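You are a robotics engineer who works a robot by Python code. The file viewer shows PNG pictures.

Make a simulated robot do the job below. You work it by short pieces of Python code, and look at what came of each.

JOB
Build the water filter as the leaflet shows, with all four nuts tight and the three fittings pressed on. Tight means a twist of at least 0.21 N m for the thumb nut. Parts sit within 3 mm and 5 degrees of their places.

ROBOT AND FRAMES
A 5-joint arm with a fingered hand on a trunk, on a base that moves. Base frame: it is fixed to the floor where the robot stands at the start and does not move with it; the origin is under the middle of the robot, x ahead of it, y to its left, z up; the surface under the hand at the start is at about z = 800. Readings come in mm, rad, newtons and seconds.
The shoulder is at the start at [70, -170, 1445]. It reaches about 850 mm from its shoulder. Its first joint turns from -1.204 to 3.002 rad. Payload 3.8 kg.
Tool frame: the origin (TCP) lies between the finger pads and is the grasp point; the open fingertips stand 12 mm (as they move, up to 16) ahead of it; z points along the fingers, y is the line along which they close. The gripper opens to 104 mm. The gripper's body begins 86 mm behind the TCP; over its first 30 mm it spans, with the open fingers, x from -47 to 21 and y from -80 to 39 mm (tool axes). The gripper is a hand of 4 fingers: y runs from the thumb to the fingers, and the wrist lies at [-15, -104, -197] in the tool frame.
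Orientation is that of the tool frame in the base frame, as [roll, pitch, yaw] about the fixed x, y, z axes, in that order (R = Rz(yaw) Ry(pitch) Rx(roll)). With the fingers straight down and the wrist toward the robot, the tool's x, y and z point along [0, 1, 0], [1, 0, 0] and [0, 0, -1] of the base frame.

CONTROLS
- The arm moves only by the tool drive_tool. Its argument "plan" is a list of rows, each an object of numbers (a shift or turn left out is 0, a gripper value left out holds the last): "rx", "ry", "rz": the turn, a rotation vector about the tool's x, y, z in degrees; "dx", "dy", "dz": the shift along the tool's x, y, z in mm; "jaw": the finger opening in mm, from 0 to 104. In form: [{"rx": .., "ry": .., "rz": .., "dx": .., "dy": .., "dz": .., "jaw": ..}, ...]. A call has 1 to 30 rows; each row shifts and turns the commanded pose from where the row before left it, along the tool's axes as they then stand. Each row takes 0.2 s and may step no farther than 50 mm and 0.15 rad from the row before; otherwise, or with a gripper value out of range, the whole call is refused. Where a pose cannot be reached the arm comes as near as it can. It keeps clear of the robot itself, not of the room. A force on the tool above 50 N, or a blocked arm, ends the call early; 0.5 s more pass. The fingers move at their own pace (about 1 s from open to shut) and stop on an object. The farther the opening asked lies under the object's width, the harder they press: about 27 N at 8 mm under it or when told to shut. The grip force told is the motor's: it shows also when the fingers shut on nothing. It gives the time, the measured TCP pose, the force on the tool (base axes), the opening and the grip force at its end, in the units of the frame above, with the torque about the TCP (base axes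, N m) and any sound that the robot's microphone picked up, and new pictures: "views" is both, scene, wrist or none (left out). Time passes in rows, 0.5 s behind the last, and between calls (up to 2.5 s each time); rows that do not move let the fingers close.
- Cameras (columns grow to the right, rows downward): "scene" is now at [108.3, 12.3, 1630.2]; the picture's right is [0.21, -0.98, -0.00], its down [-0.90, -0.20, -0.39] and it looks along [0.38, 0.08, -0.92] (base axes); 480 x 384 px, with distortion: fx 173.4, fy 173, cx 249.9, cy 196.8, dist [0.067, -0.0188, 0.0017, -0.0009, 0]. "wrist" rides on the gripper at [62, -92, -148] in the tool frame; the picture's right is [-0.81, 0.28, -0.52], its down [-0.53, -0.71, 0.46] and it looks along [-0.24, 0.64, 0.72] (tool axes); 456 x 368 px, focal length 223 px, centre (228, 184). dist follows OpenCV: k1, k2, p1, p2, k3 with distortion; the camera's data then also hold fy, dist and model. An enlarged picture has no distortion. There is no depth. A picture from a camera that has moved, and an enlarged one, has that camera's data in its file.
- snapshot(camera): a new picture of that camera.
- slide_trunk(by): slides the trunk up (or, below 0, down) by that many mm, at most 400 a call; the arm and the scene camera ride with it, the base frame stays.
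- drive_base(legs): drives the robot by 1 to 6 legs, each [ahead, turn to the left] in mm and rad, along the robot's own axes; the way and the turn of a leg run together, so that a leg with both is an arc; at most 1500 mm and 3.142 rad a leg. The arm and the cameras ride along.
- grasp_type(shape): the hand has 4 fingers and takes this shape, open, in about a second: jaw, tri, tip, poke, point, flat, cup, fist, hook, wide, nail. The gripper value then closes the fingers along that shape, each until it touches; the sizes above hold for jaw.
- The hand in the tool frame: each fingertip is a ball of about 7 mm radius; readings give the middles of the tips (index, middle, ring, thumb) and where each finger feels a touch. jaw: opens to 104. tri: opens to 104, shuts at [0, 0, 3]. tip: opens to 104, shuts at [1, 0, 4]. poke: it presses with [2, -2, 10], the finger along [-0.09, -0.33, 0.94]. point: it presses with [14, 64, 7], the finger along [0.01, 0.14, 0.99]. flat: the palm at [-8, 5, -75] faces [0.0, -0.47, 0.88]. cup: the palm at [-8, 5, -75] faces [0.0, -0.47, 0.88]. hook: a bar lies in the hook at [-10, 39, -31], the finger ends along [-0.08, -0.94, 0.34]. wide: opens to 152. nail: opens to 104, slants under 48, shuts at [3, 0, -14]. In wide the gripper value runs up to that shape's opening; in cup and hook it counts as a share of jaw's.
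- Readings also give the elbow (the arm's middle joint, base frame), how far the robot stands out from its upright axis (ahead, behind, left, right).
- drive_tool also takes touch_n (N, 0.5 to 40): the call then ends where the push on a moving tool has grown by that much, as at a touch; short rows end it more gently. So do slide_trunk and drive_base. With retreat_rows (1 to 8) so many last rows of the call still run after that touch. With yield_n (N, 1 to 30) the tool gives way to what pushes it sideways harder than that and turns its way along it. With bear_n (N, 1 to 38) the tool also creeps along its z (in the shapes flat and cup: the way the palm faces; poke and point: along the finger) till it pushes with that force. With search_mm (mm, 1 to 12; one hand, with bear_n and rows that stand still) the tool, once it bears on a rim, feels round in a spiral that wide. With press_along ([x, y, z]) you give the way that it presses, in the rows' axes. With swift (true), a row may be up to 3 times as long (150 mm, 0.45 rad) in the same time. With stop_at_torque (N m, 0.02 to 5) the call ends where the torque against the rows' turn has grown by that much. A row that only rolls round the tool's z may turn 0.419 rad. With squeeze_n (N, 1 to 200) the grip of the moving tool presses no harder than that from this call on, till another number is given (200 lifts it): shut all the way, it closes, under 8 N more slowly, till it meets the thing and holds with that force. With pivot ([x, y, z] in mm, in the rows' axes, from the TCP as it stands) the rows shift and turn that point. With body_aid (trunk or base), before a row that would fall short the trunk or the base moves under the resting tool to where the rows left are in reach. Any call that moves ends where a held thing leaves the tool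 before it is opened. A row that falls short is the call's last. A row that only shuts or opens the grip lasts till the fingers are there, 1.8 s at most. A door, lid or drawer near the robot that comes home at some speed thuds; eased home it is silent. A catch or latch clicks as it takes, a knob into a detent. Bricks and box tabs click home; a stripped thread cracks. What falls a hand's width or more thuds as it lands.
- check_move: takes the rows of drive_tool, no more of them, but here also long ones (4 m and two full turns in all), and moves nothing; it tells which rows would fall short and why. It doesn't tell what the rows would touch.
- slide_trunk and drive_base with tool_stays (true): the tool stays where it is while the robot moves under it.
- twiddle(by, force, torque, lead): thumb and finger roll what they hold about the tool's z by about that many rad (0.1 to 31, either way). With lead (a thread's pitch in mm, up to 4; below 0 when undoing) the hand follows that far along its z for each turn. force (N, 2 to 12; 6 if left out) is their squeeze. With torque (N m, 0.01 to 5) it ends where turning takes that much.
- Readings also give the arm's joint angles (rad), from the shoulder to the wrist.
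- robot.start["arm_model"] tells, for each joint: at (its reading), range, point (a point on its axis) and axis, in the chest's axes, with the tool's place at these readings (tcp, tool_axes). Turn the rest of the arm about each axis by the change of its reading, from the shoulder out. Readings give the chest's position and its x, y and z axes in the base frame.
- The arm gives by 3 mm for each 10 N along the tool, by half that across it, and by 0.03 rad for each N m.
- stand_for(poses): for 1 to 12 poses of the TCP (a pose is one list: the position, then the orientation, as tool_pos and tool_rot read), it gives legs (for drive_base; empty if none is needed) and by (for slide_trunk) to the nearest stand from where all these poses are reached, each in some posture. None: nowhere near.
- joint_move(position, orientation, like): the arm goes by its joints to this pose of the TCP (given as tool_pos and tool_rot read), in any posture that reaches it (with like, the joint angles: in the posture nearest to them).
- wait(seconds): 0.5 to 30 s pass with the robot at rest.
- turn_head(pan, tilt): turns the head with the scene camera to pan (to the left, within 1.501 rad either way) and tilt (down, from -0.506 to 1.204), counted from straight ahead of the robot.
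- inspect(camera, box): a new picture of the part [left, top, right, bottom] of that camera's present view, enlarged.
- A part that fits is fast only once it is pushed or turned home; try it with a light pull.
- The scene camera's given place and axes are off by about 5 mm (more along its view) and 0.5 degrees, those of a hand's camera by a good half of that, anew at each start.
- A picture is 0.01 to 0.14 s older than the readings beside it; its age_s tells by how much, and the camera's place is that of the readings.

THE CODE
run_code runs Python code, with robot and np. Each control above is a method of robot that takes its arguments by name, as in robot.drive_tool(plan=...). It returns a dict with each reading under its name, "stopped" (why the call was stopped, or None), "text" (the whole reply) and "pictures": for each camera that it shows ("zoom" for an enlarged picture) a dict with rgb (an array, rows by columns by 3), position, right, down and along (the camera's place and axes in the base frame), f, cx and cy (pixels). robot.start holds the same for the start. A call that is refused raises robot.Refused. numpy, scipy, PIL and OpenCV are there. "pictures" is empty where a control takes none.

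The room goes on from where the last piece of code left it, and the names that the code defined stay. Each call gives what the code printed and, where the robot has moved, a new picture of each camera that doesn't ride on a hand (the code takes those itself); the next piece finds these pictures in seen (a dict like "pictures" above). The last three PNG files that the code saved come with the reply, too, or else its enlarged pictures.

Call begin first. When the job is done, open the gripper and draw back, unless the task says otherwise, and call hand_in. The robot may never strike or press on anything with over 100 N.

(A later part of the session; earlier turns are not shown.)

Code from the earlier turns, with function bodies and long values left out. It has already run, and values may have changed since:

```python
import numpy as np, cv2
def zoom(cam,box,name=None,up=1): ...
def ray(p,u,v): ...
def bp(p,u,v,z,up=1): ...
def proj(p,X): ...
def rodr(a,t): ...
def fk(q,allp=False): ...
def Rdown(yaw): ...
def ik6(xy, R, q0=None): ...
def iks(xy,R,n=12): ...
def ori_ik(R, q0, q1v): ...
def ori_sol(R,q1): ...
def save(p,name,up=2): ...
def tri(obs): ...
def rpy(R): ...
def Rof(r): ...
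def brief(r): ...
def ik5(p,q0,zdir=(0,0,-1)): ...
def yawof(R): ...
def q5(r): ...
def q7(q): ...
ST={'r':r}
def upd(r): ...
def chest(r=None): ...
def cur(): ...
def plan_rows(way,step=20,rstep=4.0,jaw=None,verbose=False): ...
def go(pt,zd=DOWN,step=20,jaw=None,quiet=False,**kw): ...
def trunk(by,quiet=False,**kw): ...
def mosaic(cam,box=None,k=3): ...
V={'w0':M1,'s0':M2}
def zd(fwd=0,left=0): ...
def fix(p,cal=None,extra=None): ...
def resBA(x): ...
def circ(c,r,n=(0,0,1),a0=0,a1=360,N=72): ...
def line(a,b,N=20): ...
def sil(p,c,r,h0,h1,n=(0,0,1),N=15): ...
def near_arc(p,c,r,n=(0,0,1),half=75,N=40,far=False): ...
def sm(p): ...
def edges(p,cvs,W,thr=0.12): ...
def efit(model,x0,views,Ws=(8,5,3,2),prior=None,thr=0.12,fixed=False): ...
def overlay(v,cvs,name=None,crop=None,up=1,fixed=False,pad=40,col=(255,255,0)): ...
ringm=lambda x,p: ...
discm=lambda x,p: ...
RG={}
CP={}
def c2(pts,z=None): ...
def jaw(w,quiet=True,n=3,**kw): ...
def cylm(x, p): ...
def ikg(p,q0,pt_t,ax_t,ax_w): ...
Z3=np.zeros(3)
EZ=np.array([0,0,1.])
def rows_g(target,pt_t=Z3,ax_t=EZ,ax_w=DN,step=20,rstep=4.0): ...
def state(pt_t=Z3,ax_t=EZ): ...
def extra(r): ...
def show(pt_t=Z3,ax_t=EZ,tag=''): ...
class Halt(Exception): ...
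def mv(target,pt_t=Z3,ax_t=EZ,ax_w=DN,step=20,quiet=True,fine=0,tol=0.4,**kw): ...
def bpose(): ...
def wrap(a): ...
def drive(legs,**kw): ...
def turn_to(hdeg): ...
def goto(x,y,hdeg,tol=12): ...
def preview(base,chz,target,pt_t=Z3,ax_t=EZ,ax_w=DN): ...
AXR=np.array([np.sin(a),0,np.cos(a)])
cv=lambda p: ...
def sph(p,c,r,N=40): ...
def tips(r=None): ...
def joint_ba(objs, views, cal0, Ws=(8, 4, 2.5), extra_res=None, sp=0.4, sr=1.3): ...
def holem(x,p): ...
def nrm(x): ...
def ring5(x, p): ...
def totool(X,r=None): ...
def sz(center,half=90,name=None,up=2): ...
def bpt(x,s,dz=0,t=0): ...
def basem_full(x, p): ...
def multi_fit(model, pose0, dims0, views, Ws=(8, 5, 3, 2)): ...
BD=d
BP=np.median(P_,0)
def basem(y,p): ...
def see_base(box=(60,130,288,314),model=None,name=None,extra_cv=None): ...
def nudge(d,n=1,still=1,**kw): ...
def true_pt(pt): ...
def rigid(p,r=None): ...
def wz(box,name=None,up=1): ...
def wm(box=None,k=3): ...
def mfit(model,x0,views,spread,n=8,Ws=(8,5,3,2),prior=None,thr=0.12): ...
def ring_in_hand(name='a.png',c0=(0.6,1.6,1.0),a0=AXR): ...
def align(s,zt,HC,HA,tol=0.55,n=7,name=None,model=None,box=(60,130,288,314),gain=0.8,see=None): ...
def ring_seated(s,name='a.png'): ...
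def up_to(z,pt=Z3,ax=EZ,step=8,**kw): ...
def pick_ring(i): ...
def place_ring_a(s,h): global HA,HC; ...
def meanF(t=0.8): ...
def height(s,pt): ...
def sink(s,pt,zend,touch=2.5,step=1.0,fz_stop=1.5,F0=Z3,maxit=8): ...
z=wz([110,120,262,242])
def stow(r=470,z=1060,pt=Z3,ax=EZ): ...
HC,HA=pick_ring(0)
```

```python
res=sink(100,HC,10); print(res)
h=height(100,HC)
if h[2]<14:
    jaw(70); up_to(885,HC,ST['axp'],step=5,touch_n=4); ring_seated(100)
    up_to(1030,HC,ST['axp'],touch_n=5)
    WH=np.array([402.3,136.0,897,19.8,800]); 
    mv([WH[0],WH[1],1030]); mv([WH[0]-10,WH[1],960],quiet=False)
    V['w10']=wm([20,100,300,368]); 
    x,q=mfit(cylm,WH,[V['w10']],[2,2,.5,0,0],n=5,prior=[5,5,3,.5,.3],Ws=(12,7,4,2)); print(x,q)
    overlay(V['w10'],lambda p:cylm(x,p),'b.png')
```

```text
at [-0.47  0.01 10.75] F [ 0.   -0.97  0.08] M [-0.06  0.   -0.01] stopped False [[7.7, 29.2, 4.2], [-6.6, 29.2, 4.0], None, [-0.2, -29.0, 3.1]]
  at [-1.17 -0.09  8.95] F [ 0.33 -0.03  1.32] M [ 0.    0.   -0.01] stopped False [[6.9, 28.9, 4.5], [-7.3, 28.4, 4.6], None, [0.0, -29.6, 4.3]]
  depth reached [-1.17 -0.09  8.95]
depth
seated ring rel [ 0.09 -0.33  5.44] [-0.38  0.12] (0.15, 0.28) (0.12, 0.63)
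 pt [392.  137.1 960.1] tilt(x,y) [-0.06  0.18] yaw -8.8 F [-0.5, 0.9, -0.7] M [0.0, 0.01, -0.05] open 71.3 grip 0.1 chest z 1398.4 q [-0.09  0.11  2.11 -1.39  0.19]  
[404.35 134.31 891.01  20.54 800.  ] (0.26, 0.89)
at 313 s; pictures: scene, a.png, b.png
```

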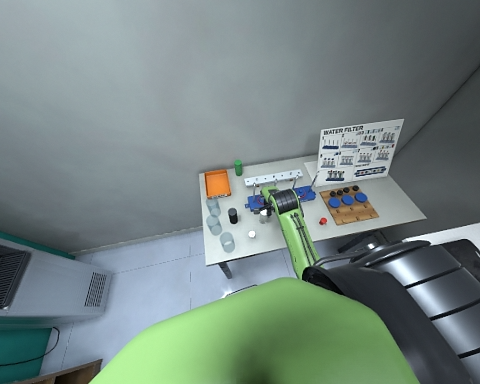

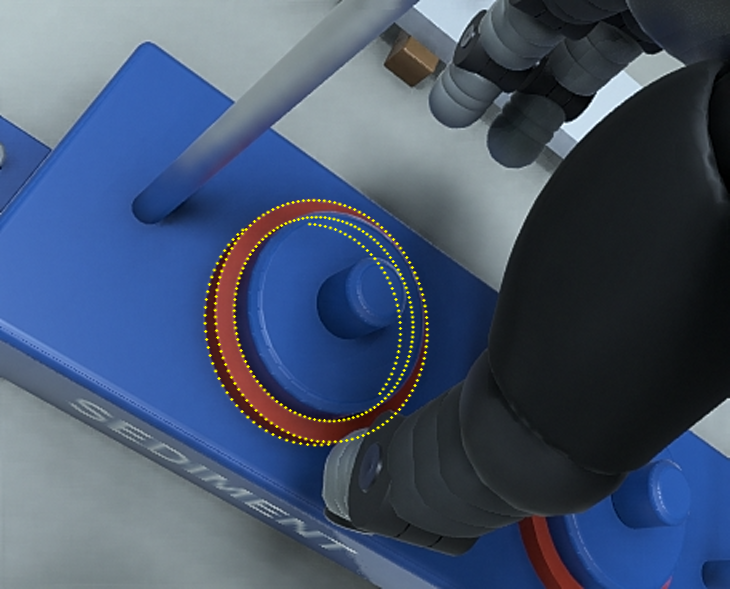

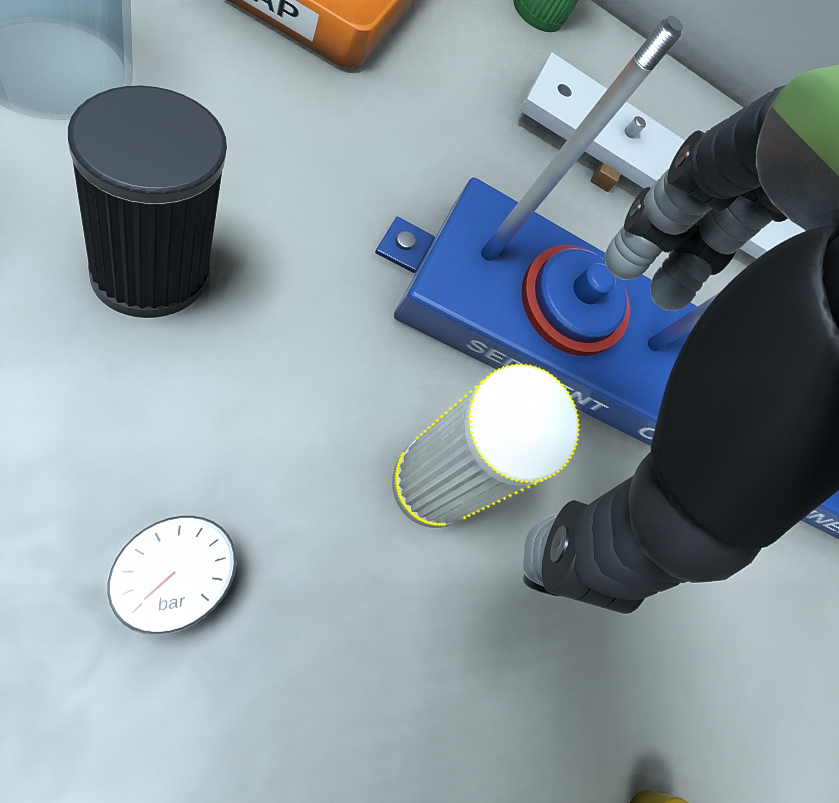

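```python
def cart(x,p,H=None):  # x,y,ztop,r,zbot
    return [near_arc(p,x[:3]-np.array([0,0,.6]),x[3]-.2,half=95,far=True,N=50),near_arc(p,[x[0],x[1],x[4]+.3],x[3],half=60)]+sil(p,x[:3],x[3],-1.5,-5.5,N=5)+sil(p,[x[0],x[1],x[4]],x[3],1.5,5.5,N=5)
x,q=mfit(cart,[738,169,895,20,800],[V[k] for k in ['w0','w5','w6']],[1,1,1,0,.5],n=4,Ws=(6,4,2)); print('green',x,q); GR=x
x,q=mfit(cart,[402,136,895,20,800],[V[k] for k in ['w10','w6']],[1,1,1,0,.5],n=4,Ws=(6,4,2)); print('white',x,q); WH=x
x,q=mfit(cart,[447.5,277,895,20,800],[V[k] for k in ['w10']],[1,1,1,0,0],n=6,Ws=(10,6,4,2),prior=[9,9,9,9,.1]); print('black',x,q); BK=x
overlay(V['w10'],lambda p:cart(WH,p)+cart(BK,p),'a.png',[40,60,640,560],1.6)
```

```text
green [738.03 169.43 896.1   20.03 798.68] (0.11, 0.68)
white [401.18 137.02 900.04  19.68 802.75] (0.17, 0.64)
black [446.06 277.03 897.43  20.02 800.  ] (0.14, 1.0)
at 313 s; pictures: a.png
```

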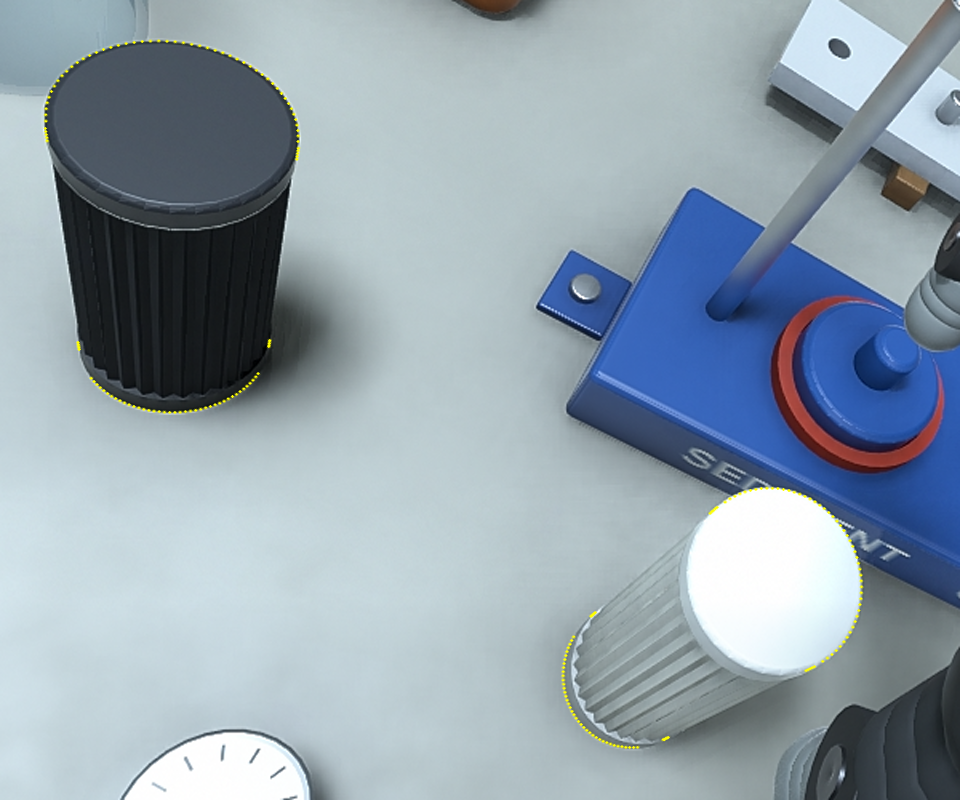

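```python
HCART=97.4
def cart5(x,p):  # bottom centre, tilt/100
    n=nrm(x[3:5]/100); b=x[:3]; t=b+HCART*n
    return [near_arc(p,t-.6*n,19.8,n,half=95,far=True,N=50),near_arc(p,b+.3*n,20,n,half=70,N=50),near_arc(p,t-6*n,20,n,half=60,N=30)]+sil(p,t,20,-1.5,-5.5,n,N=5)+sil(p,b,20,1.5,5.5,n,N=5)
def in_hand(model,c0,a0,box,name='a.png',spread=(1,1,1,1.5,1.5),prior=(3,3,1.5,4,4),n=8,thr=0.12,Ws=(8,5,3,2)):
    z=wz(box); p,R=cur(); nn=-(R@np.array(a0)); c=p+R@np.array(c0)
    x,q=mfit(model,[*c,nn[0]/nn[2]*100,nn[1]/nn[2]*100],[z],spread,prior=prior,n=n,thr=thr,Ws=Ws)
    if name: overlay(z,lambda p:model(x,p),name,up=1.6)
    ct=totool(x[:3]); at=-R.T@nrm(x[3:5]/100); print('in hand',x,q,'tool',ct,at*100); ST['z']=z; return ct,at
def locate(model,x0,box,name='b.png',**kw):
    z=wz(box); x,q=mfit(model,x0,[z],kw.pop('spread',[1.5,1.5,0,0,0]),n=kw.pop('n',6),prior=kw.pop('prior',[4,4,.4,.2,.2]),**kw); print('located',x,q)
    if name: overlay(z,lambda p:model(x,p),name,up=1.3)
    return x,q
def grip(w,n,pt=Z3,ax=EZ):
    r=upd(robot.drive_tool(plan=[dict(jaw=float(w))]+[{}]*6,squeeze_n=n)); show(pt,ax,'grip'); return r
jaw(62)
mv([402,136.3,925],quiet=False)
x,q=locate(cart5,[402,136.3,800,0,0],[100,180,290,333])
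c=x[:2]-(cur()[1]@np.array([0,1.5,0]))[:2]
r=mv([*c,878],step=4,touch_n=2.5,quiet=False); assert not r['stopped']
grip(25,10); zg=cur()[0][2]
up_to(920,step=5); show()
HC,HA=in_hand(cart5,[0,1.5,zg-800],EZ,[110,170,300,323])
```

```text
pt [402.5 136.9 924.9] tilt(x,y) [-0.18  0.2 ] yaw -7.9 F [-0.6, 0.1, -0.2] M [-0.03, 0.01, 0.0] open 62.1 grip 0.0 chest z 1398.4 q [-0.09  0.1   1.98 -1.26  0.18]  
located [401.74 136.64 801.55   0.09   0.1 ] (0.13, 0.76)
 pt [401.1 137.  876.5] tilt(x,y) [0.38 0.01] yaw -6.9 F [0.2, 0.2, -1.0] M [0.0, -0.01, -0.02] open 62.1 grip 0.1 chest z 1398.4 q [-0.12  0.09  1.84 -1.08  0.16]  
grip pt [401.1 136.6 876.5] tilt(x,y) [ 0.5 -0. ] yaw -7.0 F [-0.2, -0.1, 0.5] M [0.01, 0.01, 0.04] open 30.0 grip 10.0 chest z 1398.4 q [-0.12  0.09  1.84 -1.08  0.16]  ['mean force: [0.19, 0.07, 0.08]', 'touch: [[5.6, 17.0, 4.1], [-8.6, 16.7, 3.6], -, [-1.0, -18.8, 2.4]]']
 pt [401.4 136.4 919.3] tilt(x,y) [ 0.17 -0.25] yaw -7.3 F [0.4, 0.1, -0.4] M [-0.02, 0.03, 0.02] open 29.9 grip 10.2 chest z 1398.4 q [-0.09  0.1   1.98 -1.24  0.16]  ['touch: [[5.4, 16.7, 4.0], [-7.6, 17.1, 3.6], -, [-0.4, -19.2, 3.1]]']
in hand [400.72 134.23 843.46   1.58   1.73] (0.09, 0.59) tool [-1.94 -0.67 75.85] [-1.51 -1.7  99.97]
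at 323 s; pictures: scene, b.png, a.png
```

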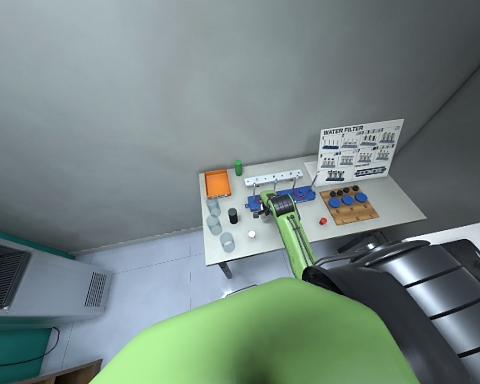

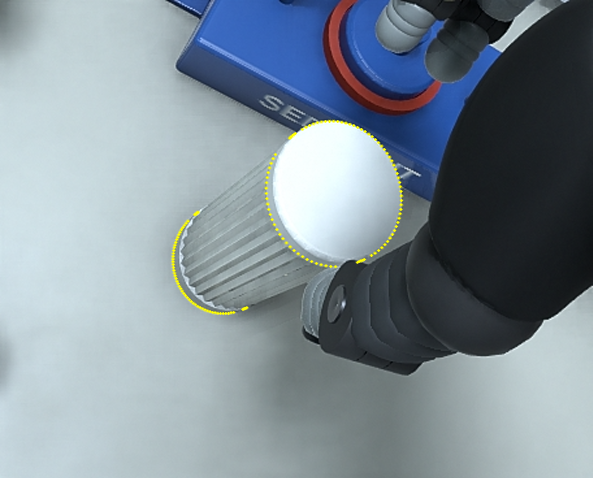

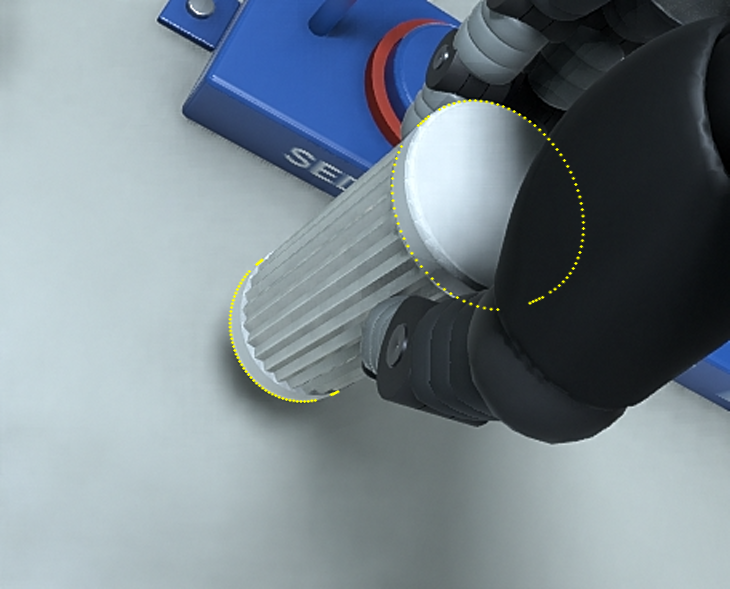

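```python
FREE={100:True,0:True,-100:True}
def basem2(y,p):
    x=np.r_[y,BD]; o=[]
    for s in (100,0,-100):
        if FREE[s]: o+=[near_arc(p,bpt(x,s,x[5]),x[4],half=85,far=True),near_arc(p,bpt(x,s,x[7]),x[6],half=70,N=16),near_arc(p,bpt(x,s,x[8]),x[6],half=85,N=16,far=True)]
    for s in (150,50,-50,-150):
        o+=sil(p,bpt(x,s),x[9],40,135,N=24)+[near_arc(p,bpt(x,s),x[9],half=70,N=14)]
    return o
up_to(935,HC,HA,step=10); mv(bpt(BP,100,104),HC,HA)
r=mv(bpt(BP,100,60),HC,HA,step=5,touch_n=3,quiet=False); assert not r['stopped']
HC,HA=in_hand(cart5,HC,HA,[110,170,300,323],'b.png',prior=(2,2,.7,3,3))
r=mv(bpt(BP,100,37),HC,HA,step=4,touch_n=3,quiet=False); assert not r['stopped']
align(100,35,HC,HA,name='a.png',model=basem2,box=(50,140,278,324))
```

```text
pt [498.6 106.4 889.7] tilt(x,y) [0.06 0.1 ] yaw -14.2 F [-1.4, 0.6, 0.0] M [0.01, 0.01, 0.0] open 29.7 grip 9.6 chest z 1397.8 q [ 0.21  0.15  1.77 -1.33  0.26]  ['touch: [[6.5, 17.3, 3.8], [-7.8, 16.5, 4.8], -, [-0.2, -18.9, 2.6]]']
in hand [498.44 106.62 890.02  -0.23  -0.07] (0.08, 0.7) tool [-1.77 -0.85 75.56] [-1.58 -1.55 99.98]
 pt [498.3 103.8 867.2] tilt(x,y) [0.13 0.04] yaw -14.2 F [-0.3, -0.7, -0.6] M [0.0, 0.01, -0.03] open 29.7 grip 10.0 chest z 1397.8 q [ 0.19  0.15  1.71 -1.25  0.27]  ['touch: [[5.7, 17.2, 3.7], [-8.0, 17.1, 4.4], -, [0.1, -19.0, 3.1]]']
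  base [487.88   4.81 -14.23 831.2 ] (0.19, 0.28) err [-0.99  0.55 -1.02] tilt [0.13 0.04]
  base [488.1    3.88 -14.31 830.68] (0.25, 0.23) err [ 0.99  0.21 -0.44] tilt [0.13 0.04]
  base [488.49   4.81 -14.01 831.49] (0.24, 0.28) err [-0.27 -0.33 -2.03] tilt [0.09 0.11]
  base [488.38   4.27 -14.12 831.68] (0.22, 0.24) err [-0.01 -0.29  0.16] tilt [0.09 0.11]
at 333 s; pictures: scene, b.png, a.png
```

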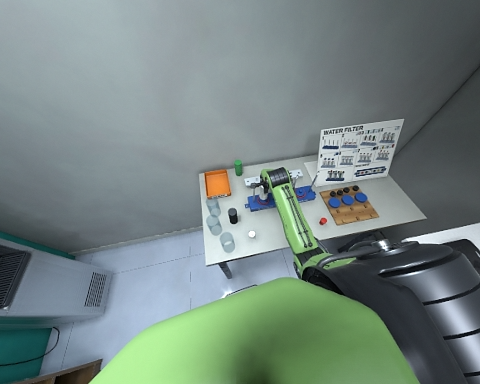

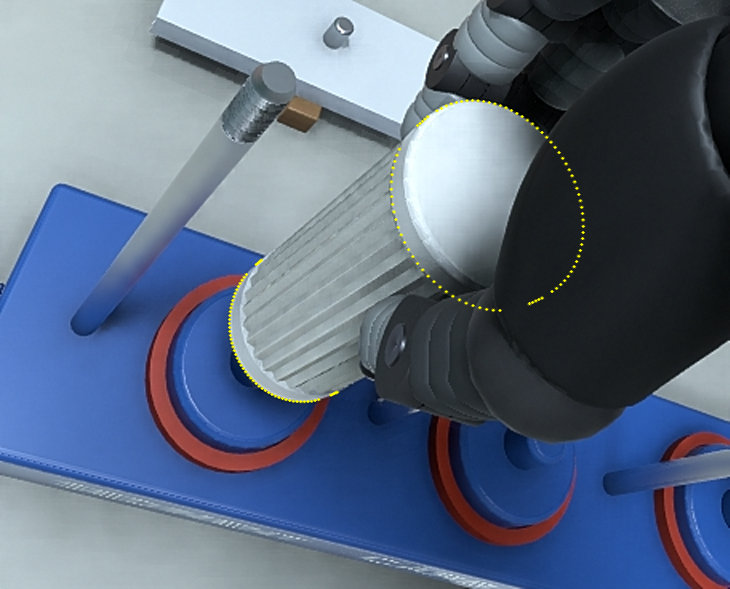

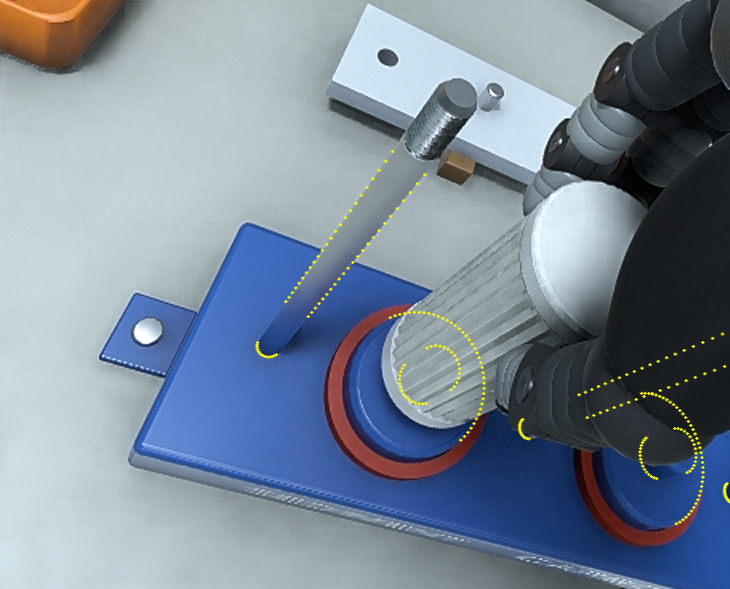

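```python
res=sink(100,HC,11.5,touch=3); print(res); show(HC,HA)
z=wz([110,170,300,323],'a.png',1.6)
```

```text
at [-1.59 -0.01 14.61] F [-0.15  0.03  1.25] M [-0.02  0.03  0.01] stopped True [[7.2, 16.2, 4.4], [-7.8, 17.4, 3.9], None, [0.0, -19.0, 2.2]]
  at [-1.49 -0.01 14.61] F [-0.17  0.24  1.15] M [-0.01  0.04  0.  ] stopped True [[6.7, 15.7, 3.7], [-7.9, 17.4, 3.5], None, [0.5, -20.5, 3.1]]
  at [-1.49 -0.01 14.61] F [ 0.26 -0.03  0.96] M [-0.03 -0.02 -0.01] stopped True [[7.5, 16.9, 4.4], [-8.2, 17.1, 4.3], None, [0.3, -19.2, 3.5]]
  at [-1.39 -0.01 14.41] F [-0.11  0.73  1.13] M [-0.02  0.07  0.01] stopped True [[6.1, 16.4, 3.5], [-8.0, 17.1, 4.2], None, [-0.8, -20.4, 3.6]]
  at [-1.37 -0.22 14.41] F [0.12 0.39 1.42] M [ 0.01 -0.01  0.01] stopped True [[5.7, 17.2, 3.8], [-7.7, 17.0, 4.8], None, [-1.2, -20.0, 2.7]]
  at [ 0.63  0.08 13.31] F [-0.18  0.04  1.  ] M [0.01 0.02 0.02] stopped True [[6.3, 16.4, 2.5], [-8.0, 17.3, 3.6], None, [0.0, -21.3, 2.7]]
  at [ 0.73  0.31 13.01] F [-0.37 -0.39  3.49] M [ 0.01 -0.01 -0.03] stopped False [[6.8, 16.2, 2.5], [-7.8, 16.9, 3.8], None, [0.0, -20.1, 2.8]]
contact
 pt [499.  104.4 844.2] tilt(x,y) [0.1  0.17] yaw -13.8 F [-0.3, -0.1, 3.1] M [0.01, -0.01, -0.03] open 30.7 grip 10.1 chest z 1398.8 q [ 0.18  0.14  1.65 -1.18  0.26]  ['mean force: [-0.37, -0.39, 3.49]', 'touch: [[6.8, 16.0, 2.7], [-7.9, 16.8, 3.9], -, [-0.9, -20.4, 3.5]]']
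at 351 s; pictures: scene, a.png
```

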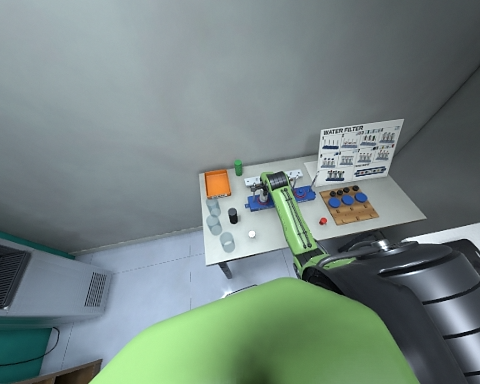

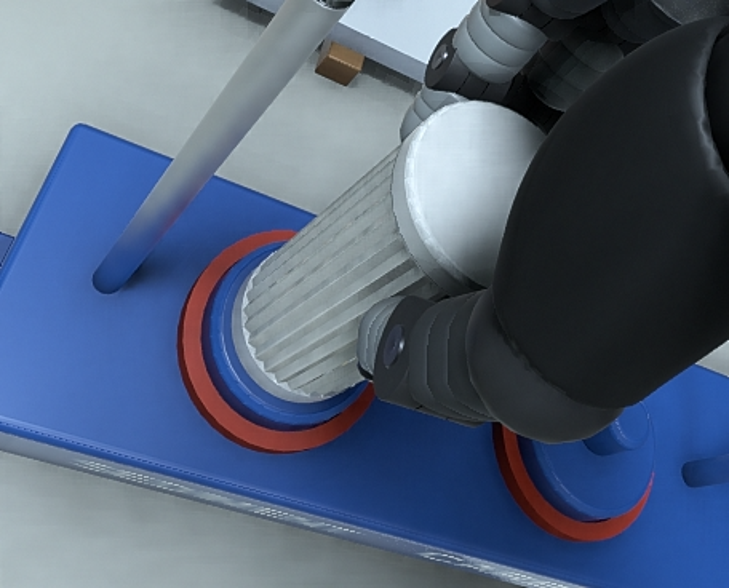

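```python
def seated(model,s,dz,box,name='a.png'):
    z=wz(box); y,q=efit(basem2,BP,[z],Ws=(9,5,3,2),prior=[2,2,.3,.6])
    x,q2=mfit(model,[*bpt(y,s,dz),0,0],[z],[.5,.5,1,.5,.5],n=4,prior=[2,2,3,3,3]); print('seated rel',x[:3]-bpt(y,s),x[3:],q,q2)
    overlay(z,lambda p:model(x,p),name,up=1.3)
jaw(56); FREE[100]=False
up_to(975,step=6,touch_n=5); seated(cart5,100,14,[70,150,298,334],'c.png')
up_to(1040); turn_to(12)
def pick_cart(c0,op=60,zg=881):
    jaw(op); mv([*c0,1030]); mv([*c0,925],quiet=False)
    x,q=locate(cart5,[*c0,800.5,0,0],[100,180,290,333]); assert q[1]>.55 and np.linalg.norm(x[:2]-c0)<4
    c=x[:2]-(cur()[1]@np.array([0,.5,0]))[:2]
    r=mv([*c,zg],step=4,touch_n=2.5,quiet=False); assert not r['stopped']
    grip(25,10); z0=cur()[0][2]
    up_to(920,step=5); show()
    return in_hand(cart5,[-.5,.5,z0-800.5],EZ,[110,170,300,323])
HC,HA=pick_cart(BK[:2])
```

```text
seated rel [ 1.78 -1.89  6.13] [ 2.62 -2.62] (0.18, 0.31) (0.19, 0.74)
 pt [445.4 277.5 923.4] tilt(x,y) [0.18 0.15] yaw 11.2 F [0.1, 0.8, 0.4] M [0.01, -0.01, 0.01] open 59.9 grip 0.1 chest z 1399.3 q [-0.03  0.01  1.93 -1.25  0.02]  
located [445.4  277.39 802.27  -0.98   0.36] (0.08, 0.93)
 pt [445.3 277.7 881.4] tilt(x,y) [-0.49 -0.04] yaw 11.6 F [-0.4, -0.1, -0.2] M [0.02, -0.04, 0.03] open 59.9 grip 0.0 chest z 1399.3 q [-0.04  0.01  1.8  -1.11  0.01]  
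grip pt [445.1 277.6 881.2] tilt(x,y) [-0.44 -0.03] yaw 11.6 F [0.0, -0.7, -1.2] M [0.02, -0.02, 0.0] open 31.8 grip 6.7 chest z 1399.3 q [-0.05  0.01  1.8  -1.11  0.01]  ['mean force: [-0.04, 0.06, 0.18]', 'touch: [[7.3, 17.2, 4.6], [-7.6, 17.4, 4.5], -, [-1.8, -19.4, 3.0]]']
 pt [445.5 276.2 920.4] tilt(x,y) [ 0.06 -0.11] yaw 11.5 F [0.1, -0.8, -0.7] M [0.0, -0.04, -0.02] open 32.1 grip 10.0 chest z 1399.3 q [-0.03  0.01  1.92 -1.24  0.01]  ['touch: [[7.3, 17.0, 3.7], [-8.6, 16.3, 3.9], -, [-2.2, -20.2, 2.4]]']
in hand [446.09 276.38 841.1   -0.18  -0.84] (0.09, 0.67) tool [ 0.22  0.57 79.3 ] [ 0.98  0.29 99.99]
at 371 s; pictures: scene, c.png, b.png, a.png
```

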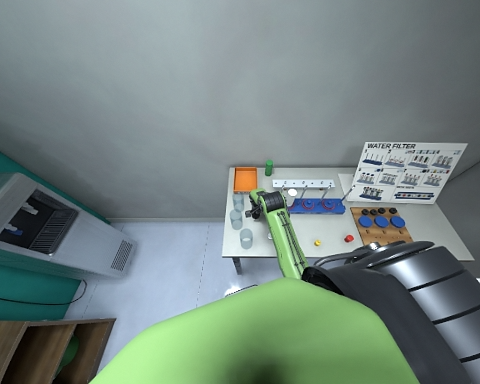

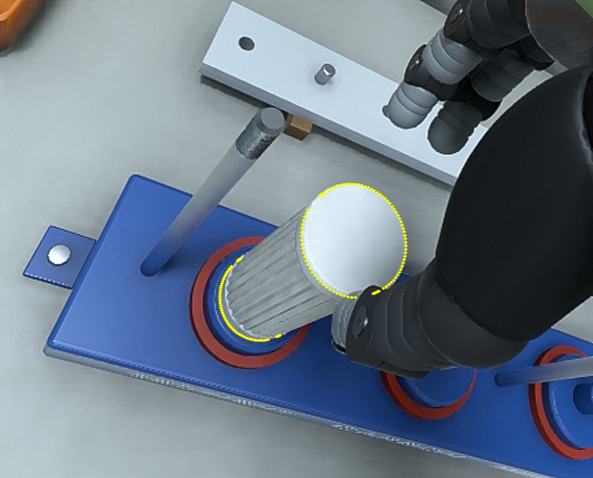

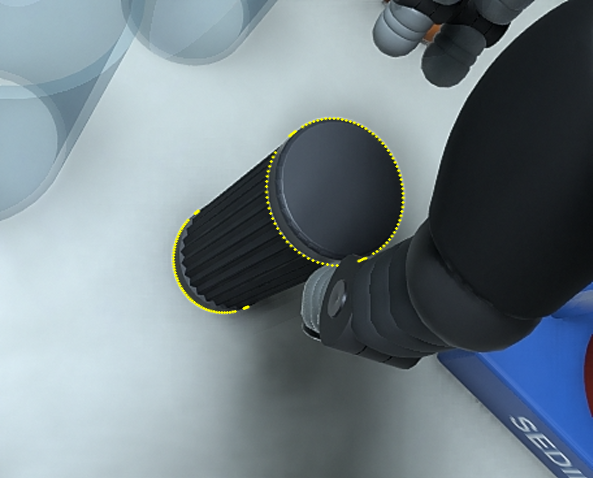

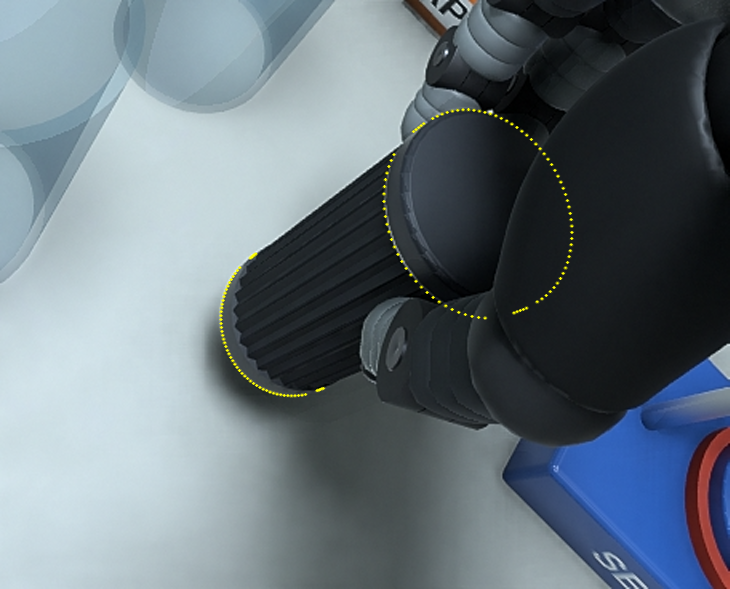

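```python
trunk(50,True); stow(r=480,z=1105); goto(35,155,-3)
def place_cart(s):
    global HC,HA
    mv(bpt(BP,s,185),HC,HA); mv(bpt(BP,s,150),HC,HA)
    r=mv(bpt(BP,s,60),HC,HA,step=5,touch_n=3,quiet=False); assert not r['stopped']
    HC,HA=in_hand(cart5,HC,HA,[110,170,300,323],'b.png',prior=(2,2,.7,3,3))
    r=mv(bpt(BP,s,37),HC,HA,step=4,touch_n=3); assert not r['stopped']
    return align(s,35,HC,HA,name='a.png',model=basem2,box=(50,150,300,352))
place_cart(0)
```

```text
base [ 29.2 153.3] -3.75 [33.4, 155.1, -0.06]
 pt [488.6   3.1 887.4] tilt(x,y) [ 0.14 -0.17] yaw 3.7 F [0.2, -0.5, -1.1] M [-0.01, -0.01, 0.0] open 29.0 grip 9.8 chest z 1448.6 q [-0.04 -0.09  1.92 -1.23 -0.17]  ['touch: [[6.2, 17.3, 3.7], [-8.6, 17.8, 3.7], -, [-1.7, -18.3, 3.8]]']
code21:10: RuntimeWarning: invalid value encountered in sqrt
  return [line(c+o+n*h0,c+o+n*h1,N) for o in [r*(r/D*v+s*np.sqrt(1-(r/D)**2)*w) for s in (1,-1)]]
in hand [490.3    0.33 887.45  -2.26   3.15] (0.13, 0.65) tool [-2.69  2.11 79.29] [-1.99  2.11 99.96]
  base [488.28   6.33 -14.61 831.91] (0.22, 0.42) err [-0.64 -0.08 -3.23] tilt [-0.03  0.01]
  base [488.47   4.09 -14.59 831.56] (0.33, 0.45) err [ 0.06  0.2  -1.39] tilt [ 0.03 -0.22]
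at 395 s; pictures: scene, b.png, a.png
```

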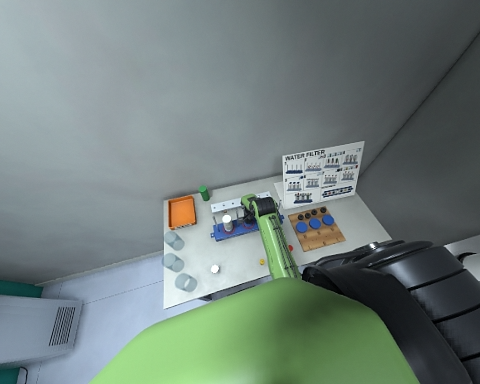

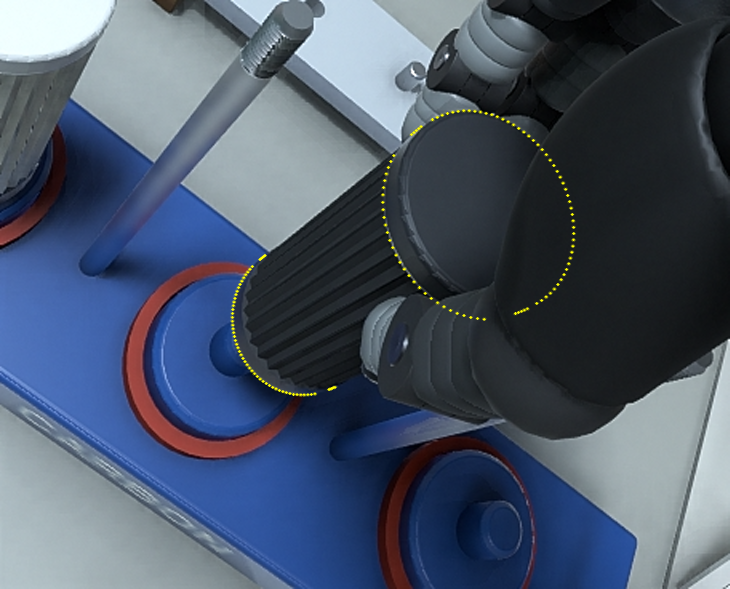

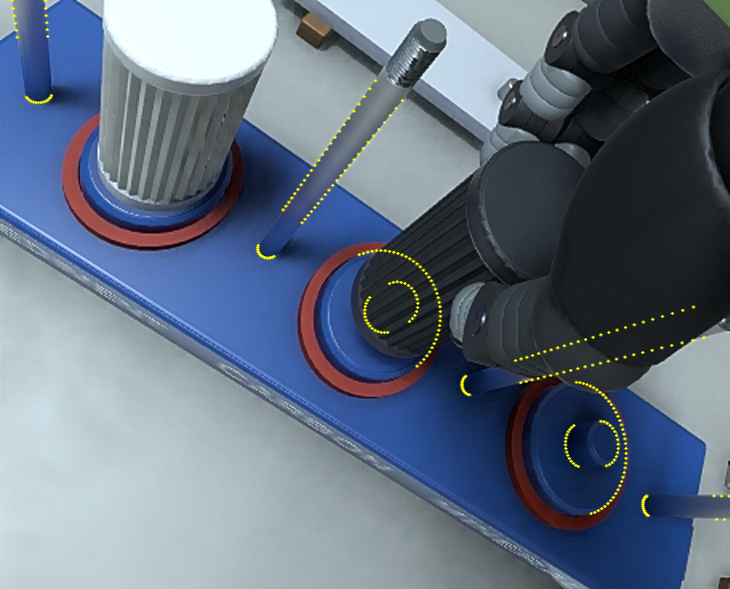

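```python
HC,HA=in_hand(cart5,HC,HA,[110,170,300,323],None,prior=(2,2,.5,3,3),n=4)
align(0,35,HC,HA,model=basem2,box=(50,150,300,352))
def sink(s,pt,zend,touch=3.5,step=1.0,fz_stop=0.9,F0=Z3,maxit=6,zok=None):
    for it in range(maxit):
        h=height(s,pt)[2]; d=h-zend
        if d<0.6: print('  depth reached',height(s,pt)); return 'depth'
        d=min(d,28*step); r=nudge((0,0,-d),n=int(np.ceil(d/step)),touch_n=touch); st=bool(r['stopped']); F,M=meanF(); F=F-F0
        print('  at',height(s,pt),'F',F,'M',M,'stopped',st)
        if st and zok is not None and height(s,pt)[2]<zok: return 'seated'
        if F[2]>fz_stop and np.linalg.norm(F[:2])<F[2]: return 'contact'
        if np.linalg.norm(F[:2])>1.0: nudge(np.r_[F[:2]/np.linalg.norm(F[:2])*min(1.0,0.4+np.linalg.norm(F[:2])/7),0])
    return 'maxit'
res=sink(0,HC,11.5,zok=15.5); print(res); show(HC,HA)
z=wz([110,170,300,323],'a.png',1.3)
```

```text
in hand [488.09   4.09 868.03   0.55   0.52] (0.06, 0.67) tool [-2.48  1.8  79.22] [-2.11  1.5  99.97]
  base [488.49   4.1  -14.52 831.72] (0.39, 0.46) err [ 0.4   0.01 -1.31] tilt [-0.32 -0.3 ]
  at [-1.6   1.29 14.32] F [ 0.02 -0.08  0.58] M [0.01 0.   0.03] stopped True
seated
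 pt [487.2   5.8 845.5] tilt(x,y) [-0.15 -0.06] yaw 0.8 F [-0.1, -0.5, -0.3] M [0.01, 0.0, 0.03] open 31.4 grip 10.3 chest z 1448.6 q [-0.05 -0.08  1.78 -1.11 -0.1 ]  ['mean force: [0.02, -0.08, 0.58]', 'touch: [[7.4, 17.0, 2.9], [-7.2, 17.2, 2.7], -, [-1.7, -19.0, 2.7]]']
at 401 s; pictures: scene, a.png
```

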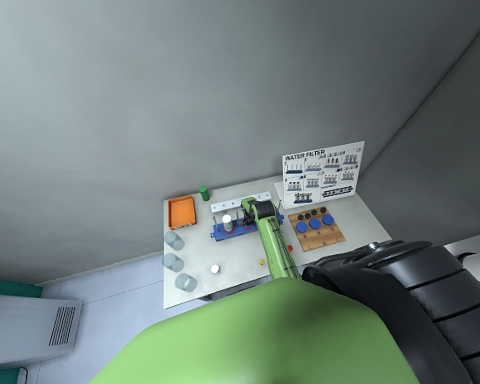

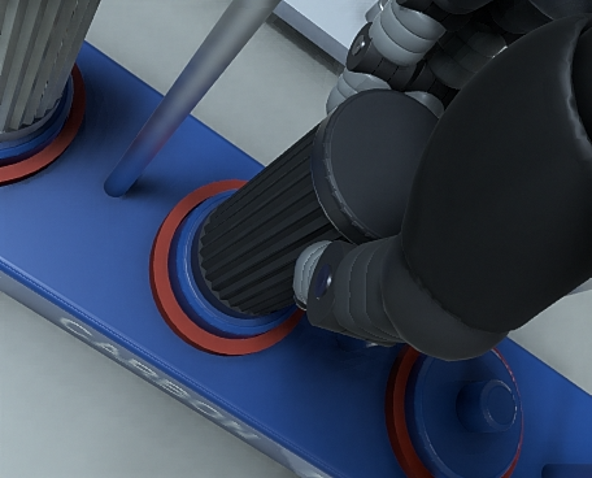

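```python
jaw(56); FREE[0]=False
up_to(975,step=6,touch_n=5); seated(cart5,0,14,[70,150,298,334],'c.png')
up_to(1100,step=15); turn_to(15)
b=bpose(); b[2]=np.degrees(b[2])
for cz in (1400,1350,1320): 
    for z in (881,1090): print(cz,z,preview(b,cz,[*GR[:2],z]))
```

```text
seated rel [-0.11  0.34 13.46] [-0.77  0.55] (0.18, 0.43) (0.06, 0.89)
1400 881 rel [ 690. -162. -519.] yaw 13.5 q [ 0.71  0.01  0.68 -0.74  0.01] e 0.0 elbow [ 375.   64. 1161.]
1400 1090 rel [ 690. -162. -310.] yaw 13.3 q [ 0.76  0.01  1.33 -1.44  0.02] e 0.0 elbow [ 387.   66. 1173.]
1350 881 rel [ 690. -162. -469.] yaw 13.5 q [ 0.66  0.01  0.94 -0.95  0.02] e 0.0 elbow [ 364.   61. 1100.]
1350 1090 rel [ 690. -162. -260.] yaw 13.3 q [ 0.83  0.01  1.38 -1.56  0.02] e 0.0 elbow [ 402.   70. 1142.]
1320 881 rel [ 690. -162. -439.] yaw 13.4 q [ 0.66  0.01  1.05 -1.06  0.02] e 0.0 elbow [ 364.   61. 1069.]
1320 1090 rel [ 690. -162. -230.] yaw 13.3 q [ 0.88  0.01  1.4  -1.63  0.01] e 0.0 elbow [ 412.   73. 1126.]
at 410 s; pictures: scene, c.png
```

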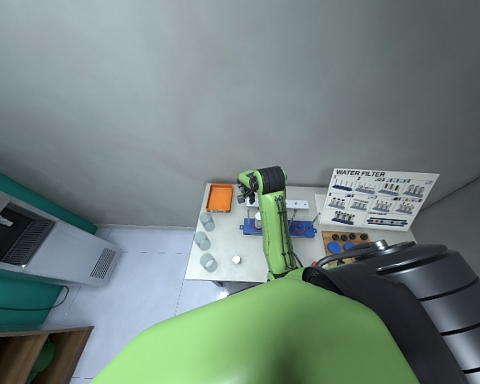

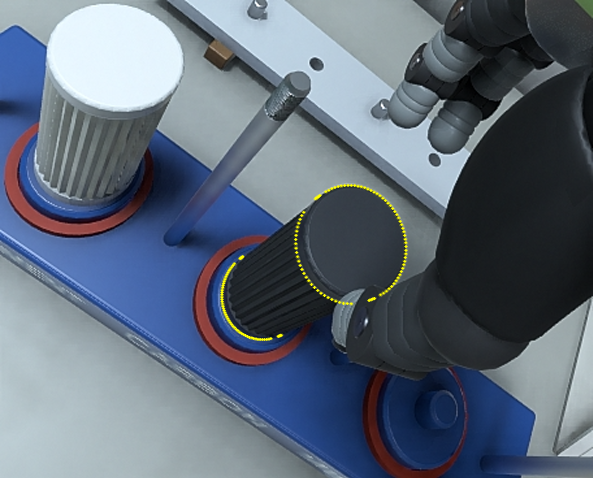

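```python
mv([620,140,1130]); trunk(-65,True); mv([700,160,1040]); r=mv([705,162,950],quiet=False)
V['w11']=wm([0,40,340,368]); save(V['w11'],'a.png',.9)
sz([740,165,920],130,'b.png',1.5)
```

```text
pt [704.4 162.  948.1] tilt(x,y) [0.01 0.06] yaw 13.2 F [-0.2, 0.7, -0.1] M [0.02, 0.0, -0.02] open 55.5 grip 0.0 chest z 1383.6 q [ 0.53  0.01  1.28 -1.17  0.02]
at 415 s; pictures: scene, a.png, b.png
```

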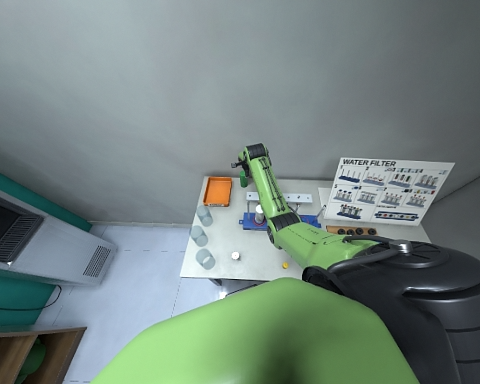

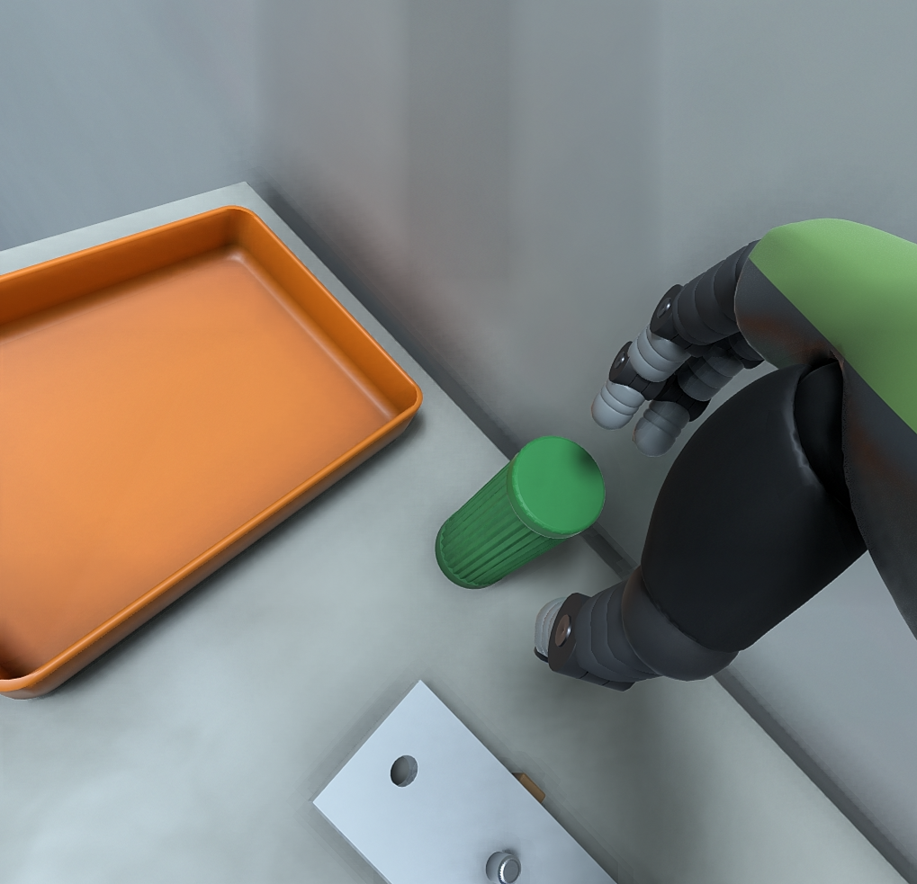

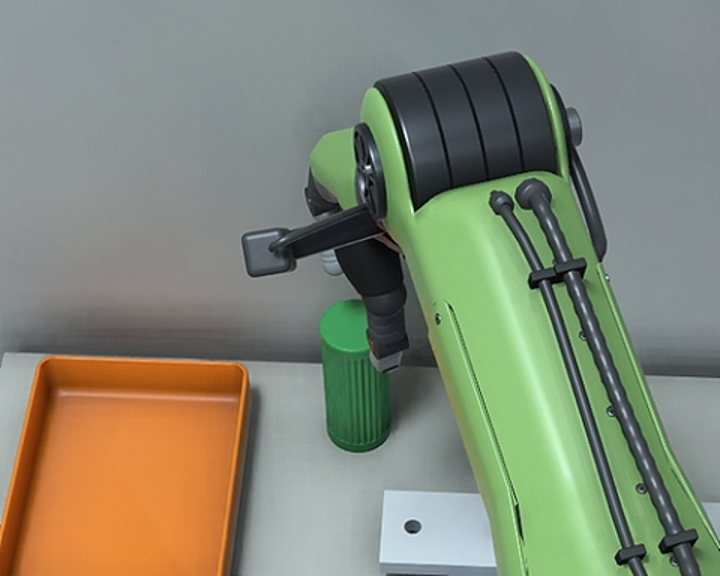

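```python
r=mv([738,169.3,925],step=3,touch_n=2.5,quiet=False); assert not r['stopped']
x,q=locate(cart5,[738,169.3,800.5,0,0],[100,180,290,333]); assert q[1]>.55 and np.linalg.norm(x[:2]-GR[:2])<4
c=x[:2]-(cur()[1]@np.array([0,.5,0]))[:2]
r=mv([*c,881],step=3,touch_n=2.5,quiet=False); assert not r['stopped']
grip(25,12); jaw(25); z0=cur()[0][2]
up_to(920,step=5); show()
HC,HA=in_hand(cart5,[-.5,.5,z0-800.5],EZ,[110,170,300,323])
```

```text
!! pt [732.4 168.3 930.7] tilt(x,y) [0.13 0.09] yaw 13.4 F [-1.6, 0.2, 0.1] M [-0.01, -0.07, 0.03] open 55.0 grip 0.1 chest z 1383.6 q [ 0.63  0.01  1.05 -1.03  0.02] STOP stopped in row 13: the force on the tool changed by as much as was asked; the commanded pose now lies on the row's line, as far along as the tool got ['touch: [-, [-11.2, 62.5, -36.2], -, -]', "stopped in row 13: the force on the tool changed by as much as was asked; the commanded pose now lies on the row's line, as far along as the tool got"]
Traceback (most recent call last):
  File "code67", line 2, in <module>
    r=mv([738,169.3,925],step=3,touch_n=2.5,quiet=False); assert not r['stopped']
                                                                 ^^^^^^^^^^^^^^^^
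AssertionError
at 419 s; pictures: scene
```

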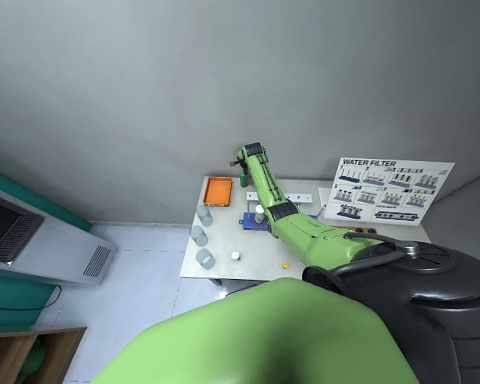

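```python
mv([715,164,940],step=5)
th=np.radians(15); AXG=np.array([0,-np.sin(th),np.cos(th)]); PG=np.array([0,0,3.3])
mv([725,166,930],PG,AXG,step=5,quiet=False)
r=mv([738,169.3,922],PG,AXG,step=2,touch_n=2.5,quiet=False); assert not r['stopped']
x,q=locate(cart5,[738,169.3,800.5,0,0],[90,200,280,353]); assert q[1]>.5 and np.linalg.norm(x[:2]-GR[:2])<4
print(tips())
```

```text
pt [726.2 165.4 929.6] tilt(x,y) [-0.05 -0.07] yaw 13.8 F [0.1, -0.4, -0.8] M [0.01, 0.03, 0.01] open 55.8 grip 0.0 chest z 1383.6 q [ 0.43  0.01  1.28 -0.81  0.01]  
 pt [739.2 171.3 923.4] tilt(x,y) [-0.18 -0.04] yaw 13.8 F [-0.4, 0.2, -0.3] M [0.01, 0.0, 0.02] open 55.8 grip 0.1 chest z 1383.6 q [ 0.48  0.01  1.18 -0.75  0.01]  
located [734.67 171.14 802.83  -1.25   0.07] (0.08, 0.81)
[[770.17 187.84 930.96]
 [774.21 170.92 931.34]
 [723.71 141.04 978.24]
 [704.99 163.02 914.2 ]]
at 423 s; pictures: scene, b.png
```

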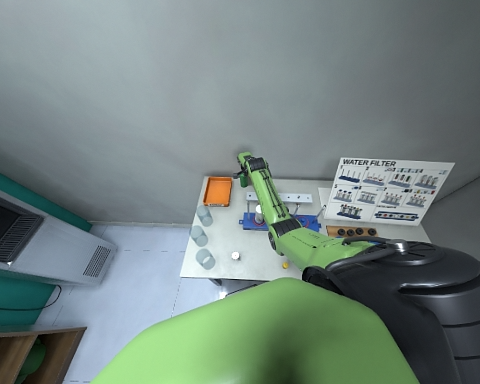

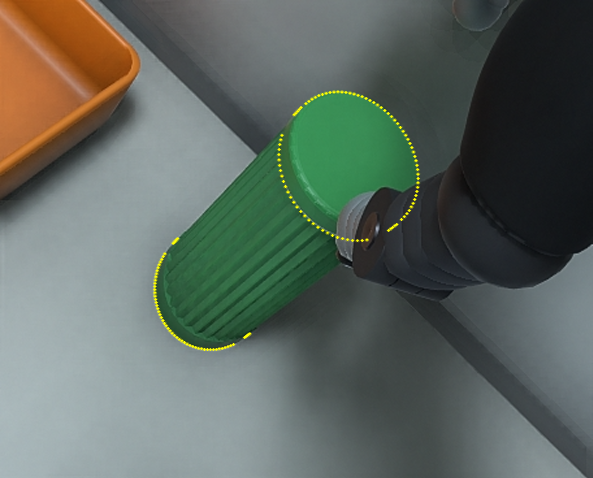

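```python
trunk(25,True)
c=np.array([735.5,170.5])
r=mv([*c,915],PG,AXG,step=4,touch_n=2.5,quiet=False); assert not r['stopped']
r=mv([*c,876],PG,AXG,step=2.5,touch_n=2.5,quiet=False); assert not r['stopped']
print(ST['r']['elbow'])
grip(25,12); jaw(25); show(PG,AXG); p,R=cur(); c0=totool([*c,800.5])
up_to(900,PG,AXG,step=4); mv([715,165,925],PG,AXG,step=5); show(PG,AXG)
HC,HA=in_hand(cart5,c0,AXG,[110,170,300,323],spread=(1.5,1.5,1,3,3),prior=(4,4,2,6,6))
```

```text
pt [735.4 170.2 914.5] tilt(x,y) [-0.18 -0.04] yaw 13.8 F [0.0, 0.1, 0.3] M [0.02, 0.02, 0.02] open 55.8 grip 0.1 chest z 1407.9 q [ 0.48  0.01  1.06 -0.64  0.01]  
 pt [736.8 171.5 877.9] tilt(x,y) [0.27 0.07] yaw 13.9 F [0.2, 0.4, -0.4] M [0.01, 0.04, 0.02] open 55.8 grip 0.0 chest z 1407.9 q [ 0.51  0.01  0.87 -0.47  0.01]  
[325.4, 49.6, 1125.6]
grip pt [735.9 170.8 880.7] tilt(x,y) [14.5   3.57] yaw 13.8 F [0.2, 0.6, -0.2] M [-0.03, 0.05, 0.01] open 33.6 grip 12.1 chest z 1407.9 q [ 0.51  0.01  0.87 -0.47  0.01]  ['mean force: [-0.23, -0.17, 0.19]', 'touch: [[5.8, 17.4, 2.6], [-8.4, 17.5, 1.5], -, [0.3, -19.5, 4.0]]']
 pt [736.7 171.1 877.5] tilt(x,y) [0.1  0.02] yaw 13.8 F [-0.5, -0.1, 0.4] M [-0.01, 0.03, 0.0] open 33.6 grip 11.9 chest z 1407.9 q [ 0.51  0.01  0.87 -0.47  0.01]  ['mean force: [-0.07, -0.03, 0.28]', 'touch: [[5.5, 17.7, 1.6], [-8.1, 17.7, 2.9], -, [-0.8, -20.9, 3.7]]']
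 pt [713.1 165.1 925.5] tilt(x,y) [-0.15  0.08] yaw 13.8 F [-0.2, 0.3, -0.7] M [-0.02, 0.02, 0.0] open 33.6 grip 11.8 chest z 1407.9 q [ 0.39  0.01  1.23 -0.72  0.01]  ['touch: [[5.9, 17.1, 2.6], [-8.0, 17.6, 3.2], -, [-0.6, -20.4, 4.2]]']
in hand [714.88 165.12 851.27  -3.8   -0.68] (0.09, 0.66) tool [ -0.56 -17.41  75.49] [ -0.45 -21.93  97.57]
at 437 s; pictures: scene, a.png
```

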